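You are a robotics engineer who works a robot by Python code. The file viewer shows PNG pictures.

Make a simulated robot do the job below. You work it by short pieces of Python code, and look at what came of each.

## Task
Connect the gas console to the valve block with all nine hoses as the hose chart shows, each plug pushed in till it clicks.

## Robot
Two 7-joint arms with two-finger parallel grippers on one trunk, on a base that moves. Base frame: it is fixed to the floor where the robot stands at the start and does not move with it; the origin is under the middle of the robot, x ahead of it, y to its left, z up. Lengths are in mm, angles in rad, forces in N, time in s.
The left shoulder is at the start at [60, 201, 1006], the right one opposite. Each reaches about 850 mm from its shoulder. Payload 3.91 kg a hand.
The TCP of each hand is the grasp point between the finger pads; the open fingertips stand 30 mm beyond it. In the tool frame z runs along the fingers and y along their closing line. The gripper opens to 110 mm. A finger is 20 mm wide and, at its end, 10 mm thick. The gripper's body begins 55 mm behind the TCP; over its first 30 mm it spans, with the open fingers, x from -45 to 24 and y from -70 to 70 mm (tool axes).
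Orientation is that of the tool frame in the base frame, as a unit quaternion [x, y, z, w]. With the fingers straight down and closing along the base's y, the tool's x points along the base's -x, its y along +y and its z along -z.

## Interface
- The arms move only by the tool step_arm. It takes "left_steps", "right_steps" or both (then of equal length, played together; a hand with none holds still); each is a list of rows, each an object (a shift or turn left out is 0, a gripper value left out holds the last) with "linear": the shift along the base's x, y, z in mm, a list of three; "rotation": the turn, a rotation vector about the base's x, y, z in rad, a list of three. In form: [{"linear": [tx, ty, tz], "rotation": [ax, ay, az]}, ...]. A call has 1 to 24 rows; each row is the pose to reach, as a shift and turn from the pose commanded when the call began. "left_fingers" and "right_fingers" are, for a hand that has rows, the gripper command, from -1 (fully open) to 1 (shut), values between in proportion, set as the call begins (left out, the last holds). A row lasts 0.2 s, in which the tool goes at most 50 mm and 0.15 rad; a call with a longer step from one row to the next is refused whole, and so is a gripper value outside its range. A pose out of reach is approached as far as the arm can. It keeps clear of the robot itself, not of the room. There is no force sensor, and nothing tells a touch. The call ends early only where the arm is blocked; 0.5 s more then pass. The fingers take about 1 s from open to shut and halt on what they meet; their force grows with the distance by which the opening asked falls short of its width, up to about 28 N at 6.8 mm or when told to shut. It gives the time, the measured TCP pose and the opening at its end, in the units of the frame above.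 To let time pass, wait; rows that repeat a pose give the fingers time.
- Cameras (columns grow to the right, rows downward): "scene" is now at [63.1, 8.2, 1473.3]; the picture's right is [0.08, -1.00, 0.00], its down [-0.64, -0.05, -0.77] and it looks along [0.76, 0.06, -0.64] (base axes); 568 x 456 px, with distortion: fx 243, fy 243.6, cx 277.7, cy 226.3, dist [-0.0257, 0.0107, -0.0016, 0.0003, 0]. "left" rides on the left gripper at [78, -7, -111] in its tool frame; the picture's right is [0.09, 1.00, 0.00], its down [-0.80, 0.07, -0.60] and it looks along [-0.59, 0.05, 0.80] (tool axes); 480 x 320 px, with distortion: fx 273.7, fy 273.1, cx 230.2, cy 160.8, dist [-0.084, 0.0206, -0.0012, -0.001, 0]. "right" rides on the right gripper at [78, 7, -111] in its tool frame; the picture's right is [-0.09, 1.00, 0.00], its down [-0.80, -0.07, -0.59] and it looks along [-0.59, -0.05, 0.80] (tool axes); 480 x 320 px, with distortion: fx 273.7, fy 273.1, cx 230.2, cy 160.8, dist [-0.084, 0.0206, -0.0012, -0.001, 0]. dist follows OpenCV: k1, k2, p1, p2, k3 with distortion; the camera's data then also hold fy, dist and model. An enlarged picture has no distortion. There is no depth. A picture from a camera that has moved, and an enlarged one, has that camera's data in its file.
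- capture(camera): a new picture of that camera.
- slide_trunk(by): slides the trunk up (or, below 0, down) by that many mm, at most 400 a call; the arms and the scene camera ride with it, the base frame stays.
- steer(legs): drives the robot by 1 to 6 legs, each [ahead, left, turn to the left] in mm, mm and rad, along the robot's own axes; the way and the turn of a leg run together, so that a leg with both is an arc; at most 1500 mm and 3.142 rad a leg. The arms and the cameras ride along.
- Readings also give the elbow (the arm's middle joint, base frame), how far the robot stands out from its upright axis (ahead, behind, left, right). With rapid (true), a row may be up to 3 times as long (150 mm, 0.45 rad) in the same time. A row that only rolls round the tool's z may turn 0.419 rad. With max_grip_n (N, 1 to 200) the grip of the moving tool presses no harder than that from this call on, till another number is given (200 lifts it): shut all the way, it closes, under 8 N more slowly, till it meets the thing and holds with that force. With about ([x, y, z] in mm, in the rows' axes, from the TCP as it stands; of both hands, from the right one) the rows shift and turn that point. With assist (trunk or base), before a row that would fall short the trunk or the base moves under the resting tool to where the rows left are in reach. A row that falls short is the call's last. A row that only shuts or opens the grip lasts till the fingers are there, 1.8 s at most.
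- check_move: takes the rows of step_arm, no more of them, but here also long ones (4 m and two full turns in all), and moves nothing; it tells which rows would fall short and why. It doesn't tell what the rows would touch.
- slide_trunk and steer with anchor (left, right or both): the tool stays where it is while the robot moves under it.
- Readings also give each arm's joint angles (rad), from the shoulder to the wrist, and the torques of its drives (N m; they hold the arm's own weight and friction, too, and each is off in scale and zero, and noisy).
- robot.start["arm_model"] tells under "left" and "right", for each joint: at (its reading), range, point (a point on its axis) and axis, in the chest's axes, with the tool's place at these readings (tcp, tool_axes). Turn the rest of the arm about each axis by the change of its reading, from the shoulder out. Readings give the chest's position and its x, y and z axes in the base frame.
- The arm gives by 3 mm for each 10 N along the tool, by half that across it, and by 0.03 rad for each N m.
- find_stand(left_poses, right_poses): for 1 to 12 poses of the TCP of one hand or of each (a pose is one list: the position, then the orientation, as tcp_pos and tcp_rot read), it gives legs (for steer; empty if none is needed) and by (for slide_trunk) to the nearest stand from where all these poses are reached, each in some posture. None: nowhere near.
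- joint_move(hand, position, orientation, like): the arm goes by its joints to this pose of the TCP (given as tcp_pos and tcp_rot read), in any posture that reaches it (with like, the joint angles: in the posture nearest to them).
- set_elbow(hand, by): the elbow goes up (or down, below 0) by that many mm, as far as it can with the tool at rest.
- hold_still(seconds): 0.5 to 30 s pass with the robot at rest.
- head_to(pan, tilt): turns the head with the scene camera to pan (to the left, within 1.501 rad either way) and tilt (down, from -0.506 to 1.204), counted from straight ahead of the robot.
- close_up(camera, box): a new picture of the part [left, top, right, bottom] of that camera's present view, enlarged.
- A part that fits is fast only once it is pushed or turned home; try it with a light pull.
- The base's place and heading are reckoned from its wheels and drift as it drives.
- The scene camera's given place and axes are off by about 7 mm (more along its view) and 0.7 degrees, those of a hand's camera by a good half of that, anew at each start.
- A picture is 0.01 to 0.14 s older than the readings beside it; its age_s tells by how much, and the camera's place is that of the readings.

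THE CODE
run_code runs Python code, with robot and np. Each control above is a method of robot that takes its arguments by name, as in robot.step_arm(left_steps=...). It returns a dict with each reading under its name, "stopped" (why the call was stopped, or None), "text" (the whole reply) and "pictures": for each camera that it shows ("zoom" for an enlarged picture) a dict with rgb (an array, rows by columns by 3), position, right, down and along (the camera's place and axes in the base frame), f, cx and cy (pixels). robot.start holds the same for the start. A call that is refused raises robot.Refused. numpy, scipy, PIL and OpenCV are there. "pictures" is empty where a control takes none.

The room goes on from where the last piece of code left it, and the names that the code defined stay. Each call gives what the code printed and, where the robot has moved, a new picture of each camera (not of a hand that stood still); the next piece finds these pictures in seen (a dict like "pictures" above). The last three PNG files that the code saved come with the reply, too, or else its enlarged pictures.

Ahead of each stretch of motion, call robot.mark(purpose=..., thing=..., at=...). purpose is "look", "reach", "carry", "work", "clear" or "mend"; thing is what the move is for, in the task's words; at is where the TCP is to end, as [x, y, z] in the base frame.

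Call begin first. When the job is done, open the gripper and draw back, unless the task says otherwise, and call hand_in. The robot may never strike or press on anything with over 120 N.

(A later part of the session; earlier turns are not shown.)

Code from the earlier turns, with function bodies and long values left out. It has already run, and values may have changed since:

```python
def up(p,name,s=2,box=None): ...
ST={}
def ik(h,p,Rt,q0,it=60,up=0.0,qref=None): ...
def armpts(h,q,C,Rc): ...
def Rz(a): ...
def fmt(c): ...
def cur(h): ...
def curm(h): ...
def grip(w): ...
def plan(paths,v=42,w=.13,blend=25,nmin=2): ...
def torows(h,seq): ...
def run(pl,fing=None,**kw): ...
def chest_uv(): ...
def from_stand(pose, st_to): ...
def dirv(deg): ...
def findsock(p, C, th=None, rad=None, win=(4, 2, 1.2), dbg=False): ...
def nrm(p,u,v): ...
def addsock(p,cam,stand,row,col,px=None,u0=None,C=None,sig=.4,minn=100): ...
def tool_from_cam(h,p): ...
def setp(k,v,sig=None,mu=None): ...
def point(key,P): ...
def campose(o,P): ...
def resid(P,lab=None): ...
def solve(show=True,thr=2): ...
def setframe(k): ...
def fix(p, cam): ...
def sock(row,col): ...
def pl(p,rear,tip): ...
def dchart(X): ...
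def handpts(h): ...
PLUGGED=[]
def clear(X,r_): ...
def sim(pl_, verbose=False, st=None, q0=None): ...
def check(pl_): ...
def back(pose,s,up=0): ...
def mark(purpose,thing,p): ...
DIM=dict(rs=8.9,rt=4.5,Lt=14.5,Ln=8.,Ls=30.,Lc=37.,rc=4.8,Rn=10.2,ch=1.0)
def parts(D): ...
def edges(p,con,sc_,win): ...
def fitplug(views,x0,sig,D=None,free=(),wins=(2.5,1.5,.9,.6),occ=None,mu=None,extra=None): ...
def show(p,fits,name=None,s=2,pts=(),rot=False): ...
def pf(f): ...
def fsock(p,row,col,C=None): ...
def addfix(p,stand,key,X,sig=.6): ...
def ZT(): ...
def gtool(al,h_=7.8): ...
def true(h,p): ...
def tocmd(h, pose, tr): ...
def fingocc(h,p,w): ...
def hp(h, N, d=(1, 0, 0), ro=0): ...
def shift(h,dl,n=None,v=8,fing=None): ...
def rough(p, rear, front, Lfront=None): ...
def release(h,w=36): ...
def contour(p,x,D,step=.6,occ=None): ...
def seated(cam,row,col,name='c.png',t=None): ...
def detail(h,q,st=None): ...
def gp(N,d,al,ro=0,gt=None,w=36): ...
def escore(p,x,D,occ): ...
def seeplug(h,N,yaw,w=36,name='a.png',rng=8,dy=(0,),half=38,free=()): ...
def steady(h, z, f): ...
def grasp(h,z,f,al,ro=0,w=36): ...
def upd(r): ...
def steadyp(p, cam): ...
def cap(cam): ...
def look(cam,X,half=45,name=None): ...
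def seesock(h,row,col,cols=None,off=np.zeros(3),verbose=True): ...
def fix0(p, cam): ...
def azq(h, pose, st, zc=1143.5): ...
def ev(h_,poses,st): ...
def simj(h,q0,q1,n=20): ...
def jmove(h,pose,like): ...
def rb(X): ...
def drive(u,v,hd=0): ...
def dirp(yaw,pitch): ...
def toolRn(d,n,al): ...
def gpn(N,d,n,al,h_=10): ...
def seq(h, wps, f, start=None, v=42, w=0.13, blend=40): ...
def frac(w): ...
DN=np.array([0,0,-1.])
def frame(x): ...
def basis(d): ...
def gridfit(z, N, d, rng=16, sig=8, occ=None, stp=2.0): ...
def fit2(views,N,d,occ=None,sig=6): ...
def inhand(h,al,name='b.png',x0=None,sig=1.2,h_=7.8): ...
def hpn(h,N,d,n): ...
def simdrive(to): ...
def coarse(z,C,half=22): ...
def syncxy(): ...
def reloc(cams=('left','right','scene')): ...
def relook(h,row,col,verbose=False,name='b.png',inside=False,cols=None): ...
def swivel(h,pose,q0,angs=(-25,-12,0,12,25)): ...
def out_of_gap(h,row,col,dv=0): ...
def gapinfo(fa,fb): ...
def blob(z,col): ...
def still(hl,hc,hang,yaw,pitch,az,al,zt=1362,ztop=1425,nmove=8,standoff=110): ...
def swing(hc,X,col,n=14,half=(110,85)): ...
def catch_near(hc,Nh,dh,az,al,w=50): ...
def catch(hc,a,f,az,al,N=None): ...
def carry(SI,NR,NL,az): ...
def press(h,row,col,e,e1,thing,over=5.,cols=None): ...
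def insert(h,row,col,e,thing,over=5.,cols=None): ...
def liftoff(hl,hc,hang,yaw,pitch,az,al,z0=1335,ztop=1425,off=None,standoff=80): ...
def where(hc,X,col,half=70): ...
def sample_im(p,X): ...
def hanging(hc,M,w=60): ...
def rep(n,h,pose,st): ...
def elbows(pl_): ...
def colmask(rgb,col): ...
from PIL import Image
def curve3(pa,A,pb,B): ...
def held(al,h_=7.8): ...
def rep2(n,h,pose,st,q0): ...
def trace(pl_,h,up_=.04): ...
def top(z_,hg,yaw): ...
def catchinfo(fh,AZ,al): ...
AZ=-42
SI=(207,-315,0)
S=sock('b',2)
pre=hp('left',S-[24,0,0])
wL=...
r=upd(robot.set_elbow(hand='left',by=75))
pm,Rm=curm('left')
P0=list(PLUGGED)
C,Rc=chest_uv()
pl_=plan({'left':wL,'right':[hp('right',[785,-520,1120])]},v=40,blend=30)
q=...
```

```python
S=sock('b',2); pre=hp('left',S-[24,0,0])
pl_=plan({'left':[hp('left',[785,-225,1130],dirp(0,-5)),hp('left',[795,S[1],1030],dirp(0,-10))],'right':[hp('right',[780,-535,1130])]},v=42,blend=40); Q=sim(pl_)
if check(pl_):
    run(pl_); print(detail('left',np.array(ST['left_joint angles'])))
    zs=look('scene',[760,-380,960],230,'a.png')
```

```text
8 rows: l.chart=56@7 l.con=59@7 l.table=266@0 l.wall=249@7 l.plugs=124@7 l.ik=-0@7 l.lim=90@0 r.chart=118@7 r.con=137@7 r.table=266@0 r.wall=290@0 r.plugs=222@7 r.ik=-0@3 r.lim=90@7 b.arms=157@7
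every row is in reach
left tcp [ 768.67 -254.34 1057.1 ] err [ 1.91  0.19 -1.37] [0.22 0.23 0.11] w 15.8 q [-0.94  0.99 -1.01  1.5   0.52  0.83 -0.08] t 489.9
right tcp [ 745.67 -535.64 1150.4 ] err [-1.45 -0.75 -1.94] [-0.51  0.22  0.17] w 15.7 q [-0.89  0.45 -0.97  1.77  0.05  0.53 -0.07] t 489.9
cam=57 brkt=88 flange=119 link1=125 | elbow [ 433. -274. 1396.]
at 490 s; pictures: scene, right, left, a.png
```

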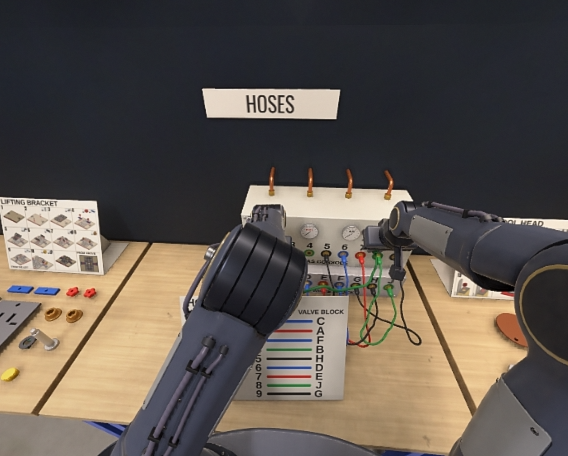

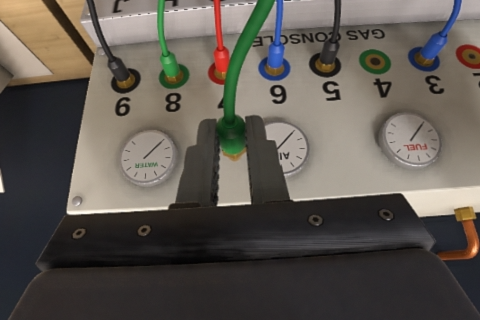

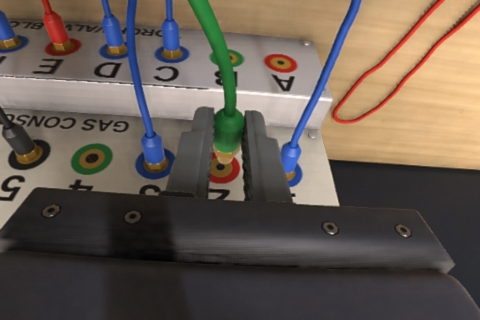

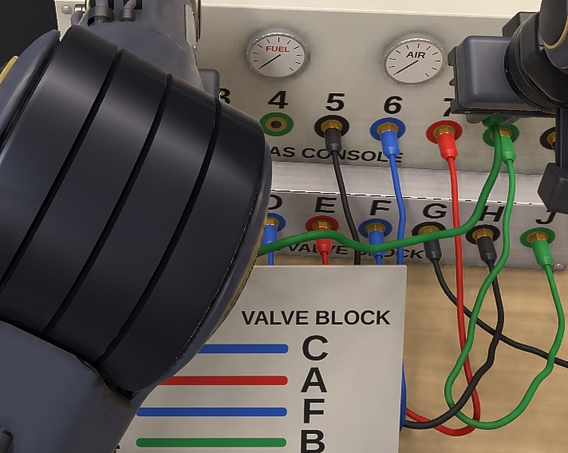

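```python
pl_=plan({'left':[hp('left',[797,S[1],925],dirp(0,-7)),pre],'right':[hp('right',[795,-490,1085])]},v=26,blend=20); Q=sim(pl_)
q=np.array(ST['left_joint angles']); C,Rc=chest_uv()
for pp,Rm in pl_['left']: q,e_=ik('left',Rc.T@(pp-C),Rc.T@Rm,q,it=16,up=0)
X,r_=armpts('left',q,C,Rc); cl=(dchart(X)-r_).min(); print(q,detail('left',q))
if cl>13 and check(pl_):
    run(pl_); print(detail('left',np.array(ST['left_joint angles'])))
    e=relook('left','b',2,verbose=True,cols=[1,2,3,4])
```

```text
8 rows: l.chart=19@7 l.con=60@0 l.table=122@7 l.wall=249@0 l.plugs=50@5 l.ik=-0@6 l.lim=92@7 r.chart=60@7 r.con=103@7 r.table=268@0 r.wall=275@7 r.plugs=176@7 r.ik=-0@2 r.lim=88@4 b.arms=126@6
[-0.73  1.15 -0.68  1.68  0.73  0.17 -0.28] cam=19 fore0=22 fore1=23 wrist=25 | elbow [ 498. -269. 1342.]
every row is in reach
left tcp [ 769.43 -252.49  903.4 ] err [2.19 2.05 0.69] [-0.19  0.03 -0.13] w 15.8 q [-0.72  1.14 -0.68  1.68  0.7   0.17 -0.27] t 492.5
right tcp [ 761.77 -491.27 1106.6 ] err [-0.35 -1.38 -0.74] [-0.46  0.32  0.06] w 15.7 q [-0.85  0.6  -0.88  1.77  0.12  0.42 -0.02] t 492.5
cam=20 fore0=23 wrist=25 fore1=25 | elbow [ 497. -266. 1344.]
   b 1 [0.   0.13 0.13] 157 0.11 [18.25 11.24]
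   b 2 [0.   0.13 0.86] 84 0.22 [17.51 10.73]
   b 3 [ 0.   -0.45  0.37] 135 0.09 [18.22 11.25]
   b 4 [ 0.   -0.56  0.5 ] 122 0.1 [18.2  11.23]
panel shift [-0.79 -0.08  0.81] sd [0.12 0.05 0.07] n 4
inl 115/124 in hand N [-19.7    0.14  35.35] was [-19.36   0.05  35.11] tilt 25.7 yaw 0.2 | world d [1.0, 0.003, 0.003]
>> tip - socket [-9.45  1.66  1.48] nut - socket [-23.45   1.62   1.45]  true-cmd [0.15 1.61 1.53] | torques [-4.91, -13.97, -1.99, -3.75, 0.16, -0.51, 0.11]
at 493 s; pictures: scene, right, left, b.png
```

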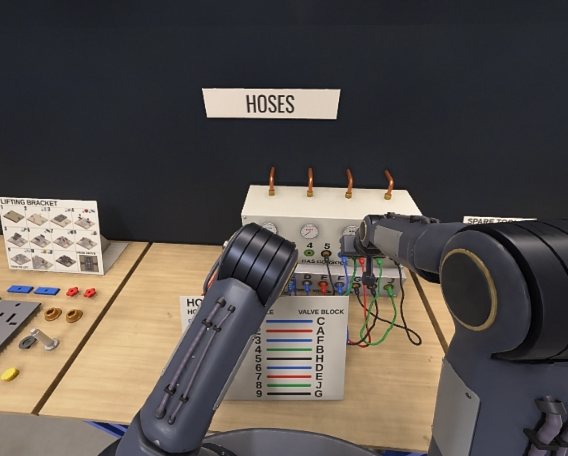

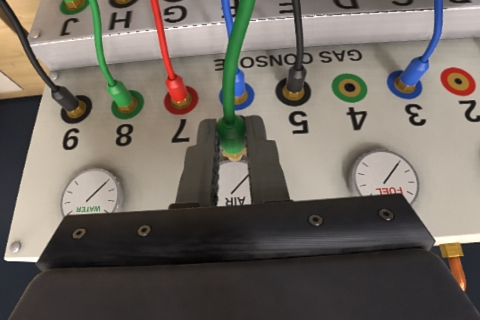

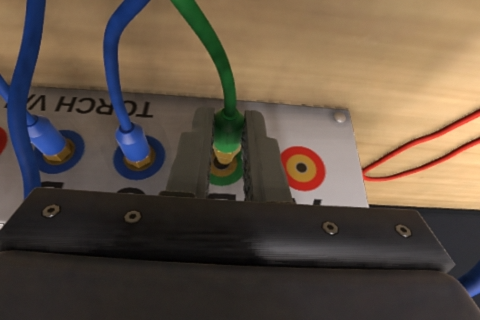

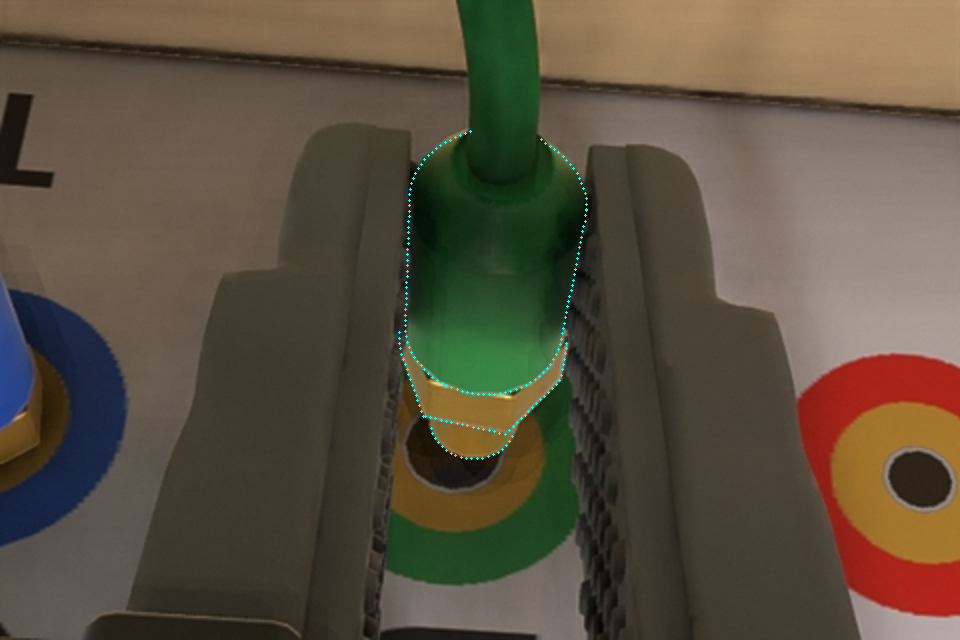

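```python
e['tip'][2]-=.3
ok,e3=insert('left','b',2,e,'green water hose plug into B',cols=[1,3,4]); print(ok,PLUGGED)
if ok:
    S4=sock('c',4)
    wL=out_of_gap('left','b',2,dv=25)+[hp('left',[745,-170,1175],dirp(0,-10))]
    wR=[hp('right',[817,-440,1062]),hp('right',S4-[32,6,-16]),hp('right',S4-[26,0,0])]
    pl_={'left':seq('left',wL,frac([.5,1,1,1,1,1,1,1,.9,.7,.4,.2,.05,.02])),'right':seq('right',wR,frac([.02,.02,.05,.1,.3,.6,1,1,1,1,.9,.7,.4,.2]),blend=15)}
    Q=sim(pl_)
    for h in Q: print(h,Q[h],detail(h,Q[h]))
    check(pl_)
```

```text
left tcp [ 780.97 -254.34  901.1 ] err [-0.72  1.86 -0.43] [-0.19  0.03 -0.13] w 15.8 q [-0.72  1.17 -0.69  1.63  0.7   0.2  -0.25] t 493.8
panel shift [-0.93 -0.42 -0.55] sd [0.1  0.05 0.07] n 3
inl 98/106 in hand N [-20.     0.2   35.52] was [-19.7    0.14  35.35] tilt 25.0 yaw 0.4 | world d [1.0, 0.005, 0.016]
>> tip - socket [ 3.77 -0.02 -0.02] nut - socket [-10.23  -0.09  -0.25] gap if on axis -10.64 (ray -0.5) true-cmd [-1.47  1.61  0.98] | torques [-4.26, -13.26, -1.99, -4.82, 0.16, -0.67, 0.05]
left tcp [ 790.94 -255.52  902.1 ] err [-4.75  0.67  0.57] [-0.2   0.62 -0.15] w 15.8 q [-0.72  1.21 -0.73  1.57  0.76  0.26 -0.29] t 495.0
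panel shift [-0.24 -1.21 -0.42] sd [0.09 0.05 0.07] n 3
inl 101/107 in hand N [-19.98   0.19  35.43] was [-20.     0.2   35.52] tilt 25.2 yaw 0.3 | world d [1.0, 0.002, 0.006]
>> tip - socket [14.31 -0.07 -0.03] nut - socket [ 0.31 -0.1  -0.11] gap if on axis 0.14 (ray -0.2) true-cmd [-4.68  1.59  1.31] | torques [-3.86, -14.59, -3.67, -7.89, 0.39, -2.3, 0.03]
left tcp [ 790.43 -254.28  902.2 ] err [2.87 1.91 0.67] [-0.22 -0.33 -0.23] w 15.8 q [-0.72  1.2  -0.72  1.59  0.76  0.23 -0.3 ] t 495.7
panel shift [-0.38 -0.    0.26] sd [0.09 0.05 0.06] n 3
inl 97/105 in hand N [-19.89   0.18  35.26] was [-19.98   0.19  35.43] tilt 25.1 yaw 0.4 | world d [1.0, 0.005, 0.02]
>> tip - socket [14.05 -0.06  0.23] nut - socket [ 0.06 -0.14 -0.05] gap if on axis -0.02 (ray -0.1) true-cmd [3.05 1.48 0.81] | torques [-3.9, -12.83, -1.46, -1.64, 0.19, 0.37, 0.03]
HOLDS push lag [-4.84 -0.02 -0.22] pull lag [ 2.9  -0.14 -0.72]
True [('b', 7), ('c', 9), ('b', 9), ('c', 8), ('c', 7), ('b', 5), ('b', 3), ('c', 1), ('b', 6), ('c', 3), ('b', 8), ('c', 5), ('b', 4), ('c', 6), ('b', 2)]
left largest step 0.81
right largest step 0.52
14 rows: l.chart=25@2 l.con=60@2 l.table=137@0 l.wall=244@0 l.plugs=40@0 l.ik=-0@3 l.lim=89@0 r.chart=33@9 r.con=42@13 r.table=228@13 r.wall=232@13 r.plugs=77@13 r.ik=-0@4 r.lim=88@0 b.arms=92@7
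left [-1.06  0.57 -1.11  1.5   0.16  1.11 -0.01] body=181 cam=186 brkt=203 flange=210 | elbow [ 357. -173. 1464.]
right [-0.83  0.98 -0.73  1.58  0.17  0.32  0.24] cam=42 brkt=73 link2=81 wrist=88 | elbow [ 457. -394. 1390.]
every row is in reach
at 496 s; pictures: scene, left, b.png
```

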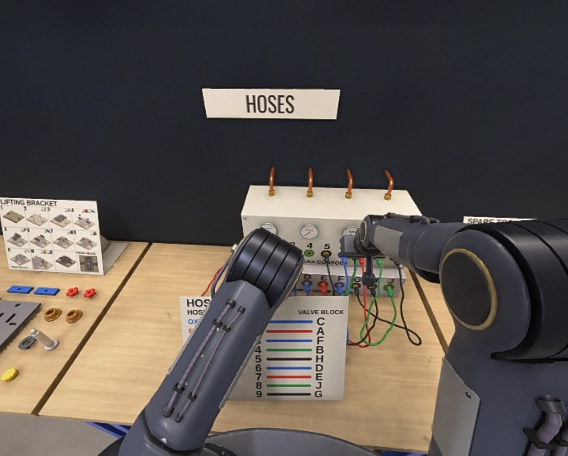

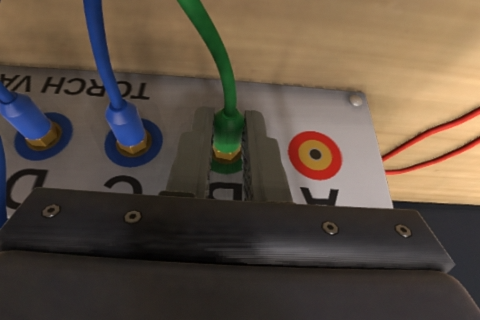

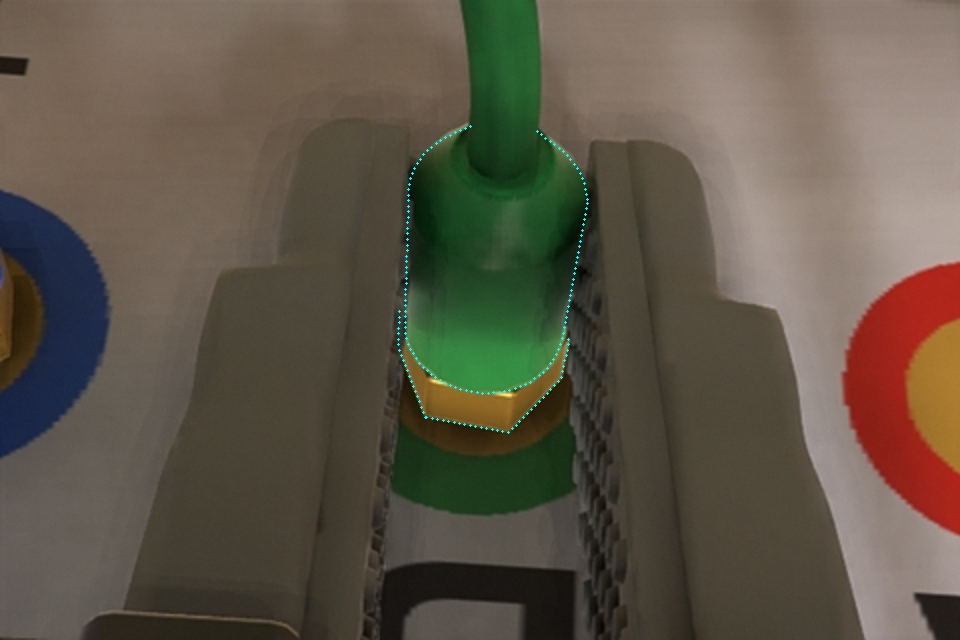

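```python
mark('clear','green water hose plug in B',wL[-1][0]); release('left',36)
mark('carry','green water hose plug to console 4',hp('right',S4)[0]); run(pl_)
e=relook('right','c',4,verbose=True,cols=[2,3,5,6]); look('left',[780,-300,900],200,'a.png')
```

```text
left tcp [ 787.75 -253.44  900.5 ] err [ 0.2   2.75 -1.03] [-0.15  0.25 -0.12] w 35.7 q [-0.72  1.2  -0.72  1.6   0.76  0.23 -0.3 ] t 496.4
left tcp [ 717.45 -167.84 1203.9 ] err [0.84 2.34 0.05] [-0.12  0.09 -0.07] w 35.7 q [-1.12  0.66 -1.28  1.5   0.32  1.14 -0.13] t 500.2
right tcp [ 803.9  -370.18 1016.  ] err [-1.46  0.64 -1.27] [-0.46  0.32  0.06] w 15.7 q [-0.85  1.   -0.76  1.58  0.24  0.33  0.18] t 500.2
   c 2 [ 0.   -1.33 -0.04] 180 0.11 [18.13 11.13]
   c 3 [ 0.   -1.17 -0.1 ] 137 0.11 [18.17 11.19]
   c 5 [ 0.   -1.08 -0.03] 138 0.09 [18.17 11.2 ]
   c 6 [ 0.   -1.05 -0.02] 138 0.09 [18.19 11.21]
panel shift [ 0.24 -1.14 -0.05] sd [0.09 0.04 0.05] n 4
inl 98/113 in hand N [-15.79   0.01  36.41] was [-15.79  -0.11  36.48] tilt 31.8 yaw -0.1 | world d [1.0, -0.002, 0.006]
>> tip - socket [-13.09   0.52   0.28] nut - socket [-27.09   0.55   0.19]  true-cmd [-0.97  0.61  0.25] | torques [-6.24, -10.79, -1.17, -6.03, -0.04, -0.83, -0.11]
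at 500 s; pictures: scene, right, left, b.png, a.png
```

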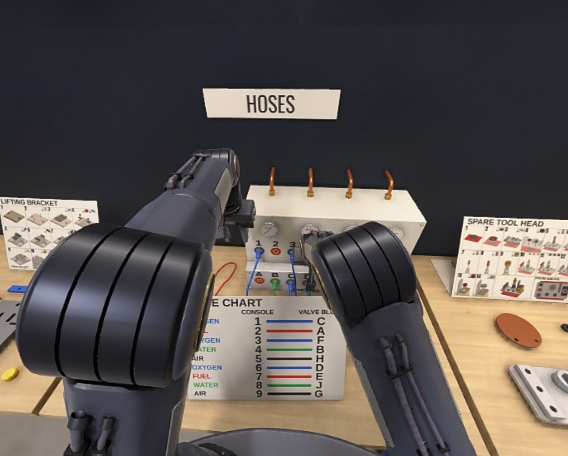

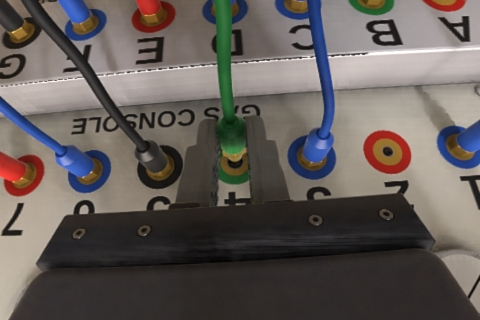

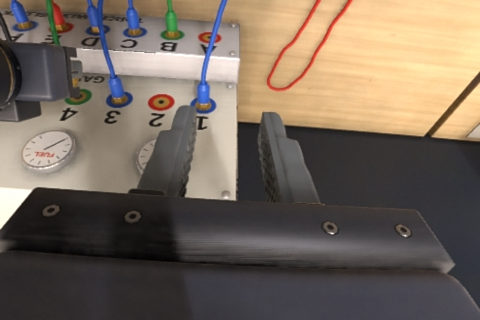

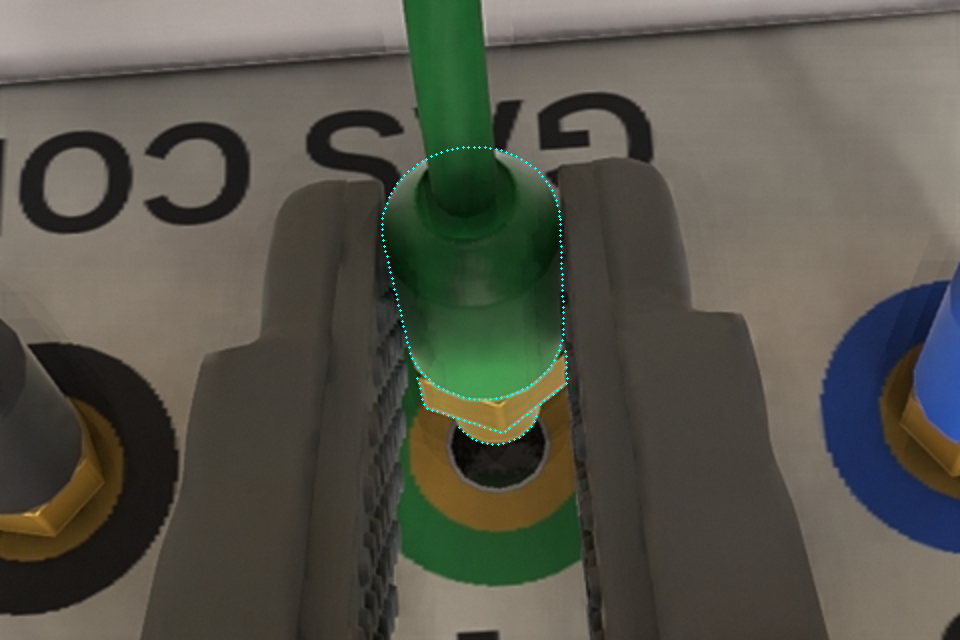

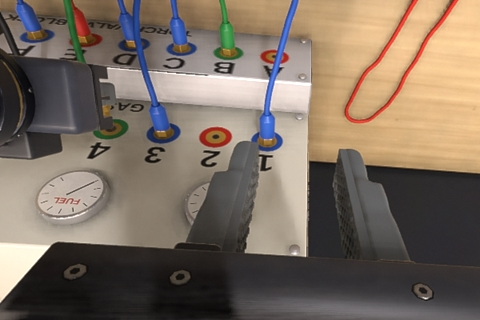

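```python
e['tip'][2]-=.25
ok,e3=insert('right','c',4,e,'green water hose plug into console 4',cols=[2,3,5,6]); print(ok,PLUGGED)
```

```text
right tcp [ 822.95 -371.5  1016.7 ] err [-0.5  -0.16 -0.54] [-0.35  0.52  0.21] w 15.7 q [-0.82  1.03 -0.76  1.5   0.28  0.37  0.14] t 501.4
panel shift [-0.01 -0.56 -0.46] sd [0.08 0.04 0.05] n 4
inl 88/93 in hand N [-16.11   0.01  36.69] was [-15.79   0.01  36.41] tilt 33.2 yaw -0.1 | world d [1.0, -0.001, -0.02]
>> tip - socket [ 4.19 -0.02 -0.01] nut - socket [-9.8  -0.01  0.28] gap if on axis -9.19 (ray 0.7) true-cmd [-2.12  0.49  0.55] | torques [-6.21, -10.91, -2.31, -8.04, -0.01, -1.63, -0.07]
right tcp [ 830.35 -371.26 1017.8 ] err [-7.1   0.09  0.56] [-0.41  1.01  0.29] w 15.7 q [-0.79  1.04 -0.76  1.45  0.27  0.41  0.14] t 502.5
panel shift [-0.73 -0.59 -0.72] sd [0.07 0.04 0.05] n 4
inl 92/98 in hand N [-16.22   0.03  36.94] was [-16.11   0.01  36.69] tilt 33.5 yaw -0.2 | world d [0.999, -0.001, -0.036]
>> tip - socket [13.64 -0.01 -0.39] nut - socket [-0.35  0.    0.12] gap if on axis -0.10 (ray 0.3) true-cmd [-6.67  0.45  0.87] | torques [-4.12, -11.71, -3.29, -11.77, -0.28, -3.86, -0.06]
right tcp [ 830.73 -371.07 1016.5 ] err [ 2.29  0.27 -0.74] [-0.48  0.21  0.06] w 15.7 q [-0.8   1.03 -0.76  1.48  0.27  0.38  0.14] t 503.2
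panel shift [0.35 0.34 0.11] sd [0.07 0.04 0.05] n 4
inl 87/95 in hand N [-16.24   0.02  36.89] was [-16.22   0.03  36.94] tilt 33.0 yaw -0.2 | world d [1.0, -0.0, -0.014]
>> tip - socket [13.59 -0.01 -0.12] nut - socket [-0.41 -0.01  0.07] gap if on axis -0.25 (ray 0.2) true-cmd [1.99 0.39 0.35] | torques [-7.15, -11.72, -1.84, -5.36, -0.14, -0.21, -0.06]
HOLDS push lag [-5.7  -0.16  0.62] pull lag [ 2.96 -0.22  0.1 ]
True [('b', 7), ('c', 9), ('b', 9), ('c', 8), ('c', 7), ('b', 5), ('b', 3), ('c', 1), ('b', 6), ('c', 3), ('b', 8), ('c', 5), ('b', 4), ('c', 6), ('b', 2), ('c', 4)]
at 503 s; pictures: scene, right, b.png
```

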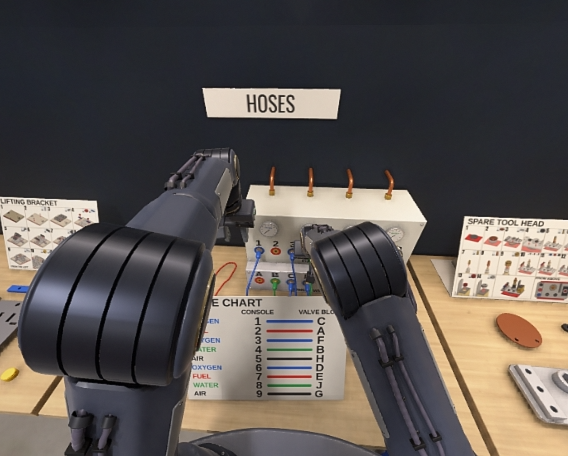

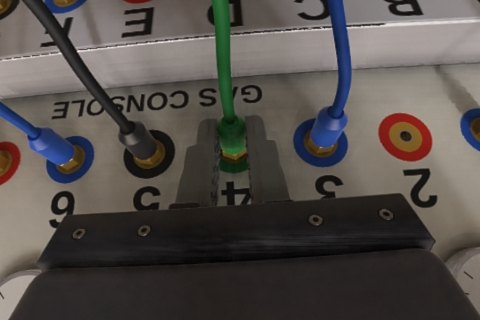

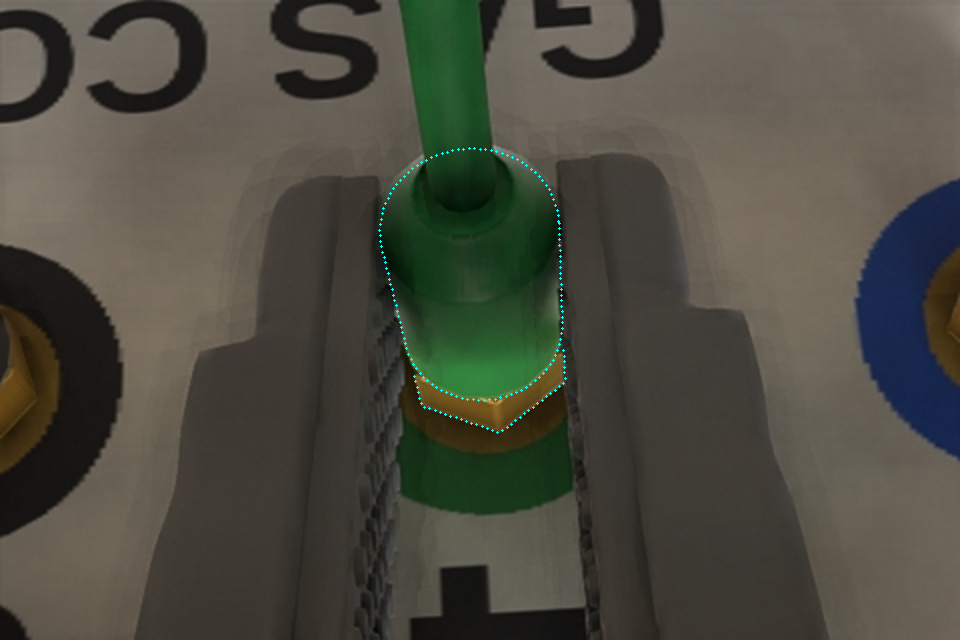

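```python
COL={('c',1):'blue',('c',2):'red',('c',3):'blue',('c',4):'green',('c',5):'black',('c',6):'blue',('c',7):'red',('c',8):'green',('c',9):'black'}
def gapfit(cam,row,col):
    S=sock(row,col); zz=look(cam,S-[12,0,0],30)
    s=findsock(zz,S,th=0.)
    if s is None: return None,None
    Sx=s['X']; D=dict(DIM,notip=1)
    fs=[fitplug([zz],np.r_[Sx+[a,0,0],0,pi_,ro],[3,.15,.15,.05,.08,.6],D=D,mu=np.r_[Sx,0,0,ro]) for ro in(0,.35,.7) for pi_ in(0,.04) for a in(0,-1.5)]
    f=max(fs,key=lambda f:f['inl']); print(cam,row,col,'ring n',s['n'],'nut-socket',(f['N']-Sx).round(2),'yaw/pitch',np.degrees(f['x'][3:5]).round(1),'inl',f['inl'],f['n']); return f,zz
def sheet(items,name,cols=3,w=480):
    ims=[]
    for cam,row,col in items:
        try:
            f,zz=gapfit(cam,row,col)
            if f is None: print(cam,row,col,'not seen'); continue
            im=Image.fromarray(zz['rgb']); ims.append(im.resize((w,int(w*im.size[1]/im.size[0]))))
        except Exception as ex: print(cam,row,col,'fail',ex)
    h=max(i.size[1] for i in ims); W=Image.new('RGB',(w*cols,h*int(np.ceil(len(ims)/cols))))
    for i,im in enumerate(ims): W.paste(im,(w*(i%cols),h*(i//cols)))
    W.save(name)
sheet([('right','c',3),('right','c',5),('right','c',6)],'a.png')
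sheet([('left','c',3),('left','b',2),('left','b',3),('left','b',4),('left','b',5),('left','b',6)],'b.png')
```

```text
right c 3 ring n 135 nut-socket [-0.53 -0.08  0.02] yaw/pitch [0.2 1. ] inl 166 173
right c 5 ring n 135 nut-socket [-0.15  0.03 -0.01] yaw/pitch [0.3 1. ] inl 158 182
right c 6 ring n 137 nut-socket [-0.33  0.12 -0.1 ] yaw/pitch [0.1 2.1] inl 175 194
left c 3 ring n 141 nut-socket [-0.19  0.06 -0.03] yaw/pitch [0.3 1.9] inl 165 188
left b 2 ring n 146 nut-socket [-0.91 -0.01 -0.  ] yaw/pitch [-0.6 -3. ] inl 173 194
left b 3 ring n 145 nut-socket [-0.43  0.09 -0.02] yaw/pitch [-0.3 -0.4] inl 195 200
left b 4 ring n 124 nut-socket [-0.49 -0.01  0.  ] yaw/pitch [-0.1 -1.2] inl 119 132
left b 5 ring n 107 nut-socket [-0.14 -0.07  0.03] yaw/pitch [-0.3  0.5] inl 135 169
left b 6 ring n 139 nut-socket [-0.43  0.14 -0.09] yaw/pitch [-1.   0.5] inl 210 226
at 503 s; pictures: a.png, b.png
```

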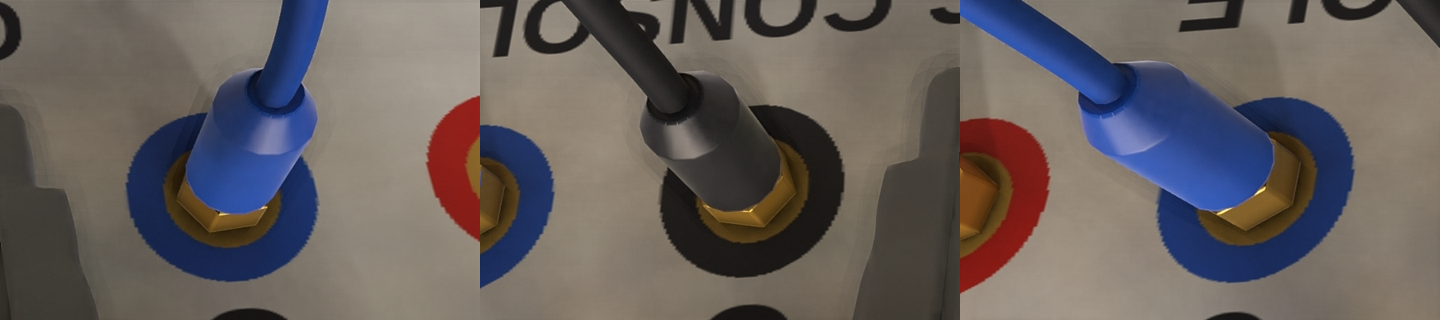

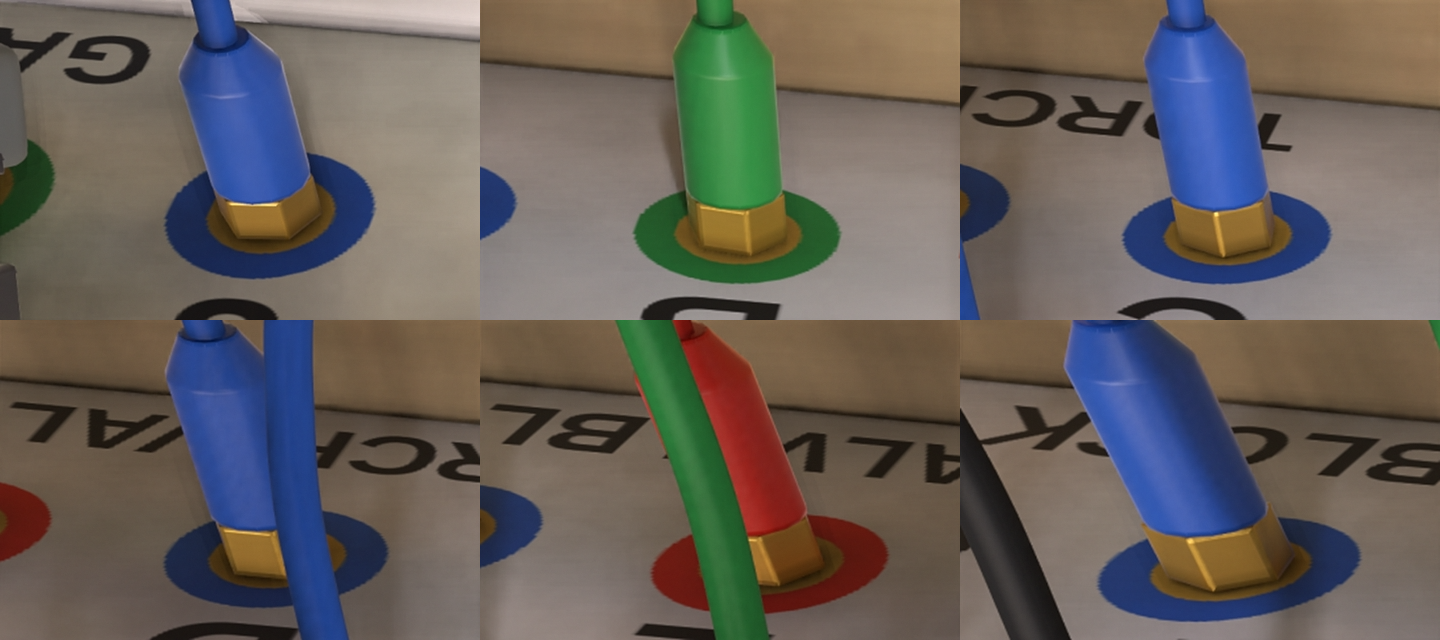

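```python
DIM['rt']=3.3
R3=np.array([703,38,829.])
for st in [(215,0,24),(212,-30,24),(205,-60,28)]:
    print(st); rep2('grasp','right',gp(R3,dirv(163),31),st,[-0.3,1.1,0,1.3,-0.2,1.1,-2.2])
    rep2('catch','left',gpn([680,230,894],DN,dirv(-48),26),st,[-0.13,0.98,-0.59,1.59,1.41,1.2,0.64])
SP5=(212,-20,24)
tL=from_stand(gpn([600,400,1150],DN,dirv(-50),26),SP5)
tR=from_stand(gp([665,80,1200],dirv(150),31),SP5); print(tL[0],tR[0])
b0=back(cur('right'),150,30)
pl_=plan({'right':[back(cur('right'),70),(b0[0],Rz(.25)@b0[1]),tR],'left':[tL]},v=45,w=.145,blend=45)
Q=sim(pl_); trace(pl_,'right',0); check(pl_)
```

```text
(215, 0, 24)
   grasp e 0.0 lim 0.28 [-0.03  1.17 -0.36  1.28  0.31  1.15 -2.73] chart=97 con=96 table=66 wall=153 plugs=133
   catch e 0.0 lim 0.90 [-0.15  1.08 -0.4   1.76  1.67  1.06  0.37] chart=261 con=447 table=92 wall=355 plugs=480
(212, -30, 24)
   grasp e 0.0 lim 0.32 [-0.07  1.21 -0.36  1.21  0.33  1.18 -2.68] chart=93 con=96 table=66 wall=153 plugs=133
   catch e 0.0 lim 0.93 [-0.09  1.07 -0.4   1.69  1.59  1.07  0.42] chart=261 con=447 table=92 wall=355 plugs=480
(205, -60, 28)
   grasp e 0.0 lim 0.36 [-0.04  1.21 -0.36  1.19  0.35  1.18 -2.65] chart=90 con=96 table=66 wall=153 plugs=133
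   catch e 0.0 lim 0.91 [-0.1   1.12 -0.39  1.55  1.5   1.09  0.53] chart=261 con=447 table=92 wall=355 plugs=480
[ 724.49  -79.46 1181.34] [ 678.58 -445.56 1223.07]
19 rows: l.chart=107@18 l.con=132@10 l.table=266@0 l.wall=254@11 l.plugs=257@12 l.ik=-0@6 l.lim=36@14 r.chart=44@1 r.con=31@0 r.table=247@0 r.wall=220@0 r.plugs=86@0 r.ik=-0@4 r.lim=28@18 b.arms=97@0
1 [-0.94  0.9  -0.83  1.58  0.24  0.44  0.15] 0.0
3 [-1.03  0.65 -0.84  1.64  0.14  0.57  0.01] 0.0
5 [-0.91  0.49 -0.69  1.65  0.14  0.65 -0.32] 0.0
7 [-0.72  0.41 -0.52  1.63  0.21  0.76 -0.69] 0.0
9 [-0.57  0.39 -0.41  1.58  0.29  0.92 -1.03] 0.0
11 [-0.45  0.41 -0.33  1.49  0.33  1.12 -1.32] 0.0
13 [-0.37  0.45 -0.28  1.4   0.33  1.32 -1.57] 0.0
15 [-0.32  0.49 -0.24  1.29  0.3   1.52 -1.8 ] 0.0
17 [-0.29  0.54 -0.19  1.2   0.24  1.69 -2.  ] 0.0
18 [-0.29  0.54 -0.19  1.19  0.23  1.72 -2.03] 0.0
every row is in reach
at 503 s; pictures: scene
```

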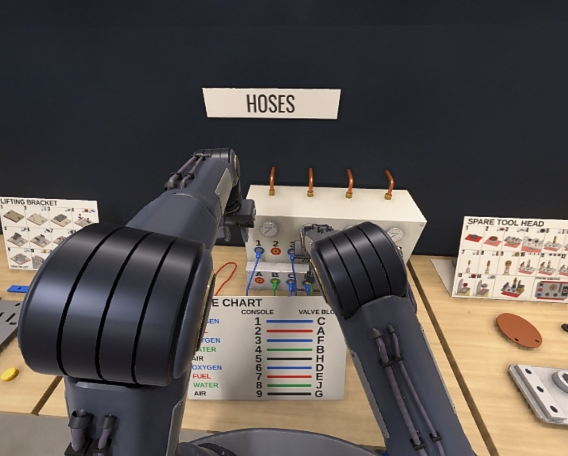

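```python
mark('clear','green water hose plug in console 4',tR[0]); release('right',36); run(pl_,fing={'left':grip(60),'right':grip(32)})
if simdrive(SP5)>25:
    mark('reach','red fuel hose plug',gp([665,80,1200],dirv(150),31)[0]); drive(*SP5); syncxy()
    zs=look('scene',[780,0,829],200,'a.png'); print(detail('right',np.array(ST['right_joint angles'])))
```

```text
right tcp [ 827.73 -370.86 1015.3 ] err [-0.71  0.48 -1.94] [-0.48  0.21  0.06] w 35.4 q [-0.81  1.03 -0.76  1.48  0.27  0.38  0.14] t 504.1
right tcp [ 678.43 -445.29 1224.2 ] err [-0.15  0.27  1.13] [ 0.1  -0.55 -0.01] w 31.7 q [-0.28  0.53 -0.18  1.19  0.23  1.71 -2.04] t 508.8
left tcp [ 724.31  -78.74 1179.7 ] err [-0.18  0.71 -1.64] [ 0.08 -0.29  0.06] w 59.6 q [-0.3   0.66 -1.08  1.49  1.28  1.72  0.94] t 508.8
l.chart=106 l.con=109 l.table=267 l.wall=272 l.plugs=173 r.chart=94 r.con=108 r.table=267 r.wall=200 r.plugs=198 legL=75 legR=181
left carried cmd - measured [-4.15 -3.14  0.84] [-0.02  0.19  0.01]
right carried cmd - measured [-1.67 -2.45 -0.63] [-0.4   0.28  0.2 ]
drive None [210.36 -14.52  24.26] 511.3
upper4=188 upper5=189 upper3=192 body=201 | elbow [ 522. -150. 1432.]
at 511 s; pictures: scene, right, left, a.png
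```

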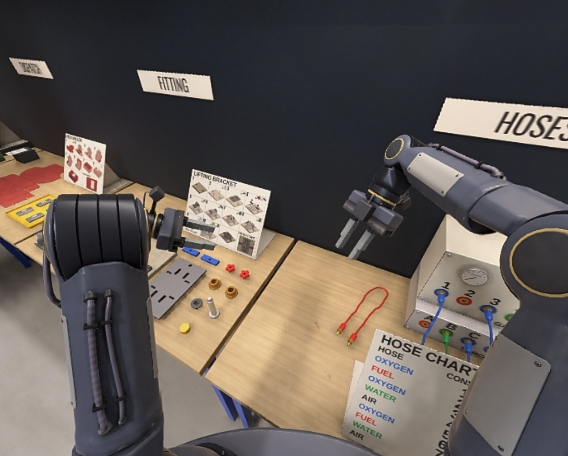

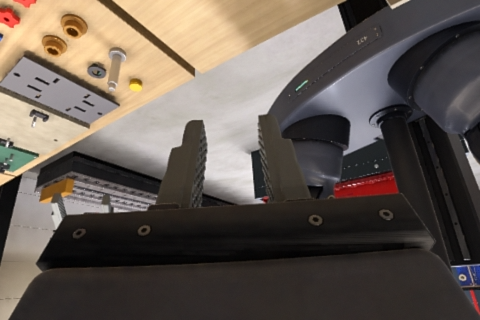

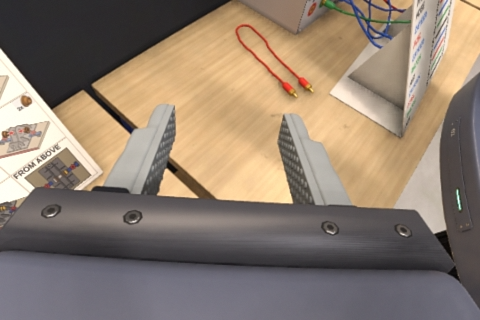

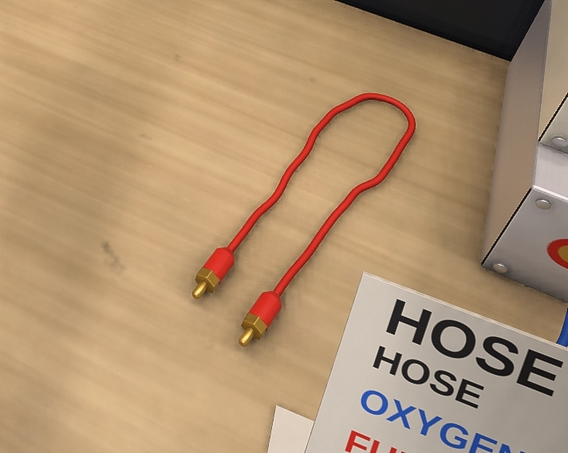

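```python
N1,y1=rough(zs,(231,250),(199,294)); N2,y2=rough(zs,(276,293),(245,341)); print(N1,y1,N2,y2)
z1,f1=seeplug('scene',N1,y1,name='b.png',dy=(-6,0,6)); z2,f2=seeplug('scene',N2,y2,name='c.png',dy=(-6,0,6)); gapinfo(f1,f2)
yw=np.degrees(f1['x'][3]); al=32; g=gp(f1['N'],dirv(yw),al,w=32)
pl_=plan({'right':[back(g,150,20),back(g,38)]},v=42,blend=40); Q=sim(pl_); C,Rc=chest_uv(); trace({'right':pl_['right']+[back(g,20),g]},'right',0)
print(robot.check_move(right_steps=torows('right',pl_['right']+[back(g,20),g]))['text'])
```

```text
[704.69  39.69 829.  ] 166.27988110354752 [686.84  -1.04 829.  ] 167.02288551040922
N [703.78  41.2  829.01] yaw/pitch/roll [165.5    0.75   0.13] inl 222/233 sd [0.13 0.05 0.2 ] [0.19 0.51]
N [685.82  -0.28 829.01] yaw/pitch/roll [165.61   0.52   0.57] inl 221/234 sd [0.13 0.05 0.2 ] [0.18 0.52]
14 other plug at s=21.0 lateral 44.7
0 other plug at s=7.0 lateral 44.7
-8 other plug at s=-1.0 lateral 44.6
-20 other plug at s=-13.0 lateral 44.6
-30 other plug at s=-23.0 lateral 44.6
-36 other plug at s=-29.0 lateral 44.6
11 rows: r.chart=97@10 r.con=80@7 r.table=96@10 r.wall=81@6 r.plugs=127@7 r.ik=-0@5 r.lim=30@0 b.arms=293@7
1 [-0.22  0.64 -0.22  1.17  0.22  1.68 -2.19] 0.0
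3 [-0.11  0.78 -0.22  1.11  0.19  1.64 -2.37] 0.0
5 [-0.01  0.95 -0.22  0.98  0.15  1.64 -2.52] 0.0
7 [ 0.03  1.07 -0.21  0.99  0.13  1.52 -2.61] 0.0
9 [ 0.04  1.12 -0.21  1.14  0.14  1.32 -2.62] 0.0
11 [ 0.04  1.16 -0.2   1.19  0.15  1.24 -2.63] 0.0
12 [ 0.04  1.18 -0.2   1.21  0.15  1.19 -2.63] 0.0
every row is in reach
at 511 s; pictures: scene, b.png, c.png
```

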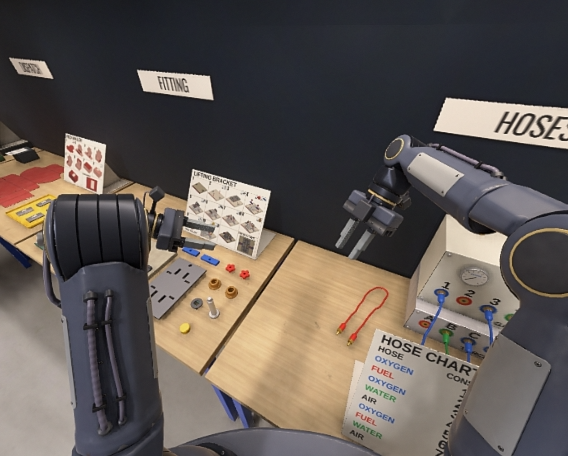

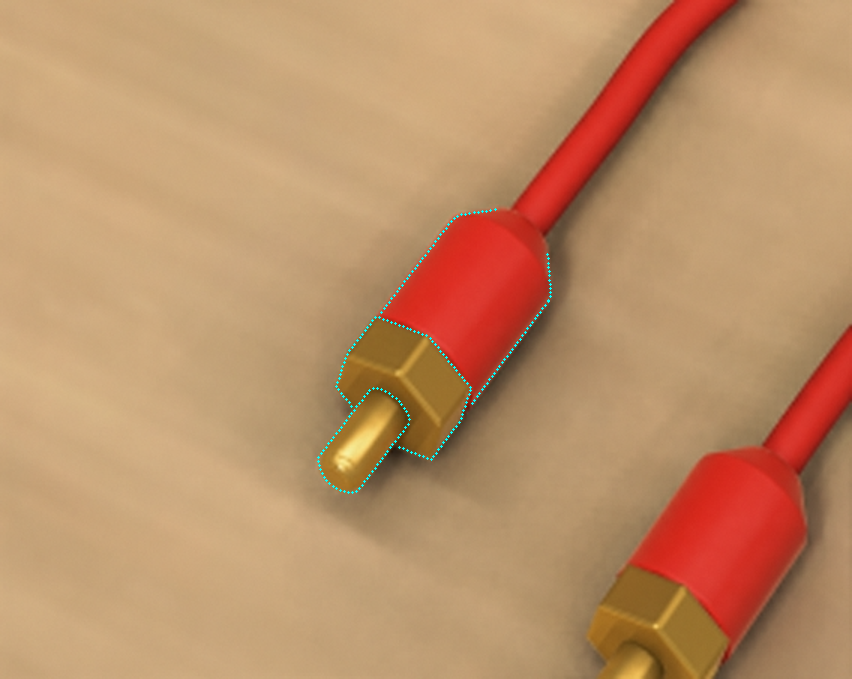

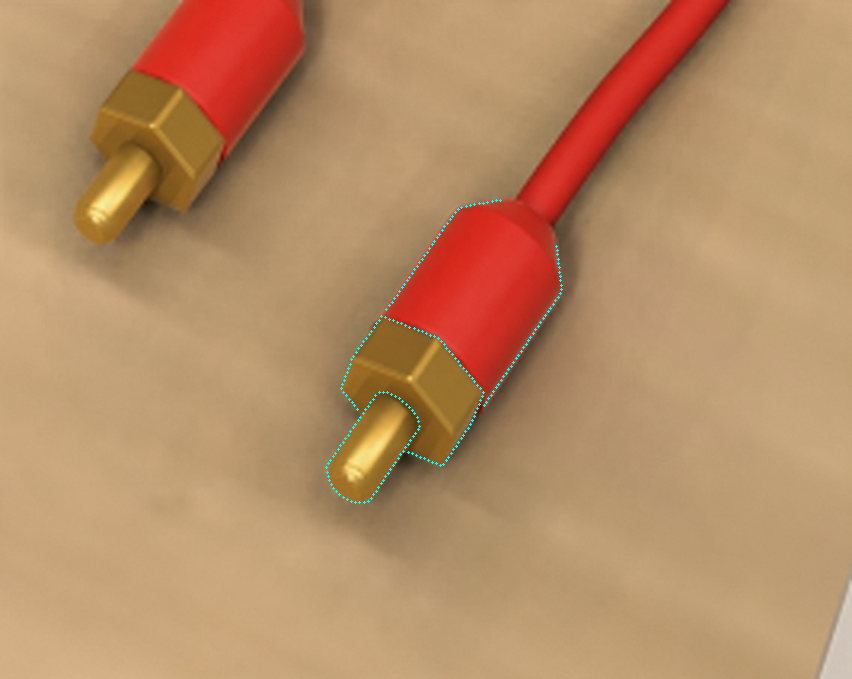

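```python
mark('reach','red fuel hose plug',g[0]); run(pl_)
zr,fr=seeplug('right',f1['N'],yw,w=32,rng=6); q=np.array(ST['right_joint angles']); print(fmt(clear(*armpts('right',q,*chest_uv()))))
```

```text
right tcp [754.03  27.63 883.1 ] err [-1.75 -0.12 -1.08] [ 0.48 -0.06  0.04] w 31.7 q [ 0.05  1.13 -0.18  1.18  0.13  1.27 -2.62] t 513.9
N [702.46  40.69 829.12] yaw/pitch/roll [165.82   1.09   0.29] inl 174/178 sd [0.37 0.14 0.18] [0.28 0.41]
chart=96 con=90 table=97 wall=130 plugs=134
at 514 s; pictures: scene, right, a.png
```

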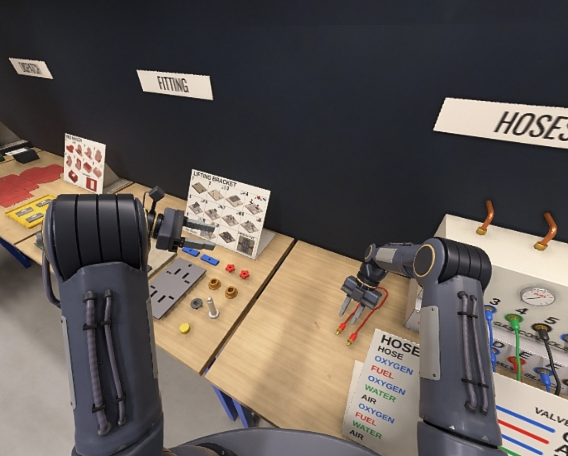

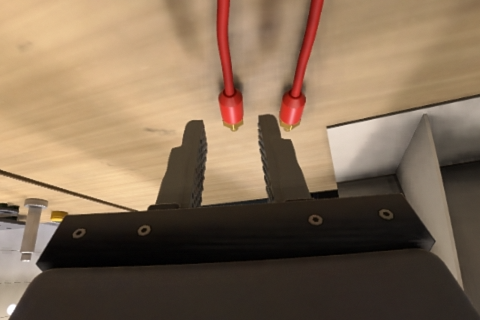

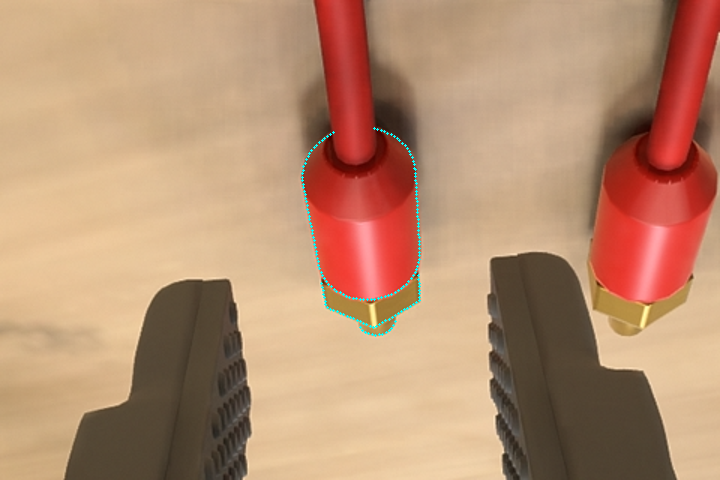

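```python
grasp('right',zr,fr,al,w=32); zi,fi=inhand('right',al)
N0=fi['N']; YW=62; PT_=33; hang=np.array([685,255.])
wR=[hp('right',N0+[25,0,60],dirp(164,4)),hp('right',[750,90,1050],dirp(140,14)),hp('right',[735,200,1210],dirp(100,25)),top(1308,hang,YW)]
gc=gpn([690,220,840],DN,dirv(-48),26)
pl_=plan({'right':wR,'left':[back(gc,240,70)]},v=36,w=.13,blend=60); Q=sim(pl_); trace(pl_,'right',0); check(pl_)
```

```text
4 rows: r.chart=87@3 r.con=95@0 r.table=63@3 r.wall=132@0 r.plugs=139@0 r.ik=-0@3 r.lim=36@3 b.arms=293@0
right tcp [737.67  32.35 850.4 ] err [ 1.64 -0.78 -0.8 ] [ 0.42 -0.22 -0.21] w 31.7 q [ 0.05  1.17 -0.18  1.23  0.13  1.17 -2.62] t 514.9
right tcp [737.8   32.41 850.4 ] err [ 1.76 -0.72 -0.8 ] [ 0.32 -0.18 -0.18] w 15.1 q [ 0.05  1.17 -0.18  1.23  0.13  1.18 -2.62] t 515.7
inl 93/100 in hand N [-16.48   0.14  36.24] was [-16.32   0.    37.25] tilt 30.5 yaw 0.3 | world d [-0.969, 0.246, 0.021]
19 rows: l.chart=391@18 l.con=663@18 l.table=213@18 l.wall=433@0 l.plugs=683@18 l.ik=-0@16 l.lim=30@0 r.chart=90@0 r.con=79@4 r.table=77@0 r.wall=103@5 r.plugs=136@2 r.ik=-0@16 r.lim=39@0 b.arms=230@18
1 [ 0.05  1.12 -0.17  1.14  0.15  1.33 -2.58] 0.0
3 [ 0.05  1.03 -0.16  1.09  0.24  1.47 -2.46] 0.0
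5 [ 0.05  0.94 -0.14  1.08  0.35  1.54 -2.28] 0.0
7 [ 0.02  0.82 -0.13  1.14  0.49  1.5  -2.08] 0.0
9 [-0.05  0.68 -0.12  1.28  0.62  1.33 -1.89] 0.0
11 [-0.14  0.54 -0.12  1.4   0.72  1.12 -1.7 ] 0.0
13 [-0.29  0.44 -0.13  1.51  0.77  0.84 -1.49] 0.0
15 [-0.51  0.39 -0.18  1.58  0.72  0.52 -1.2 ] 0.0
17 [-0.87  0.42 -0.44  1.57  0.5   0.31 -0.72] 0.0
18 [-0.97  0.45 -0.53  1.56  0.46  0.29 -0.62] 0.0
every row is in reach
at 516 s; pictures: scene, right, b.png
```

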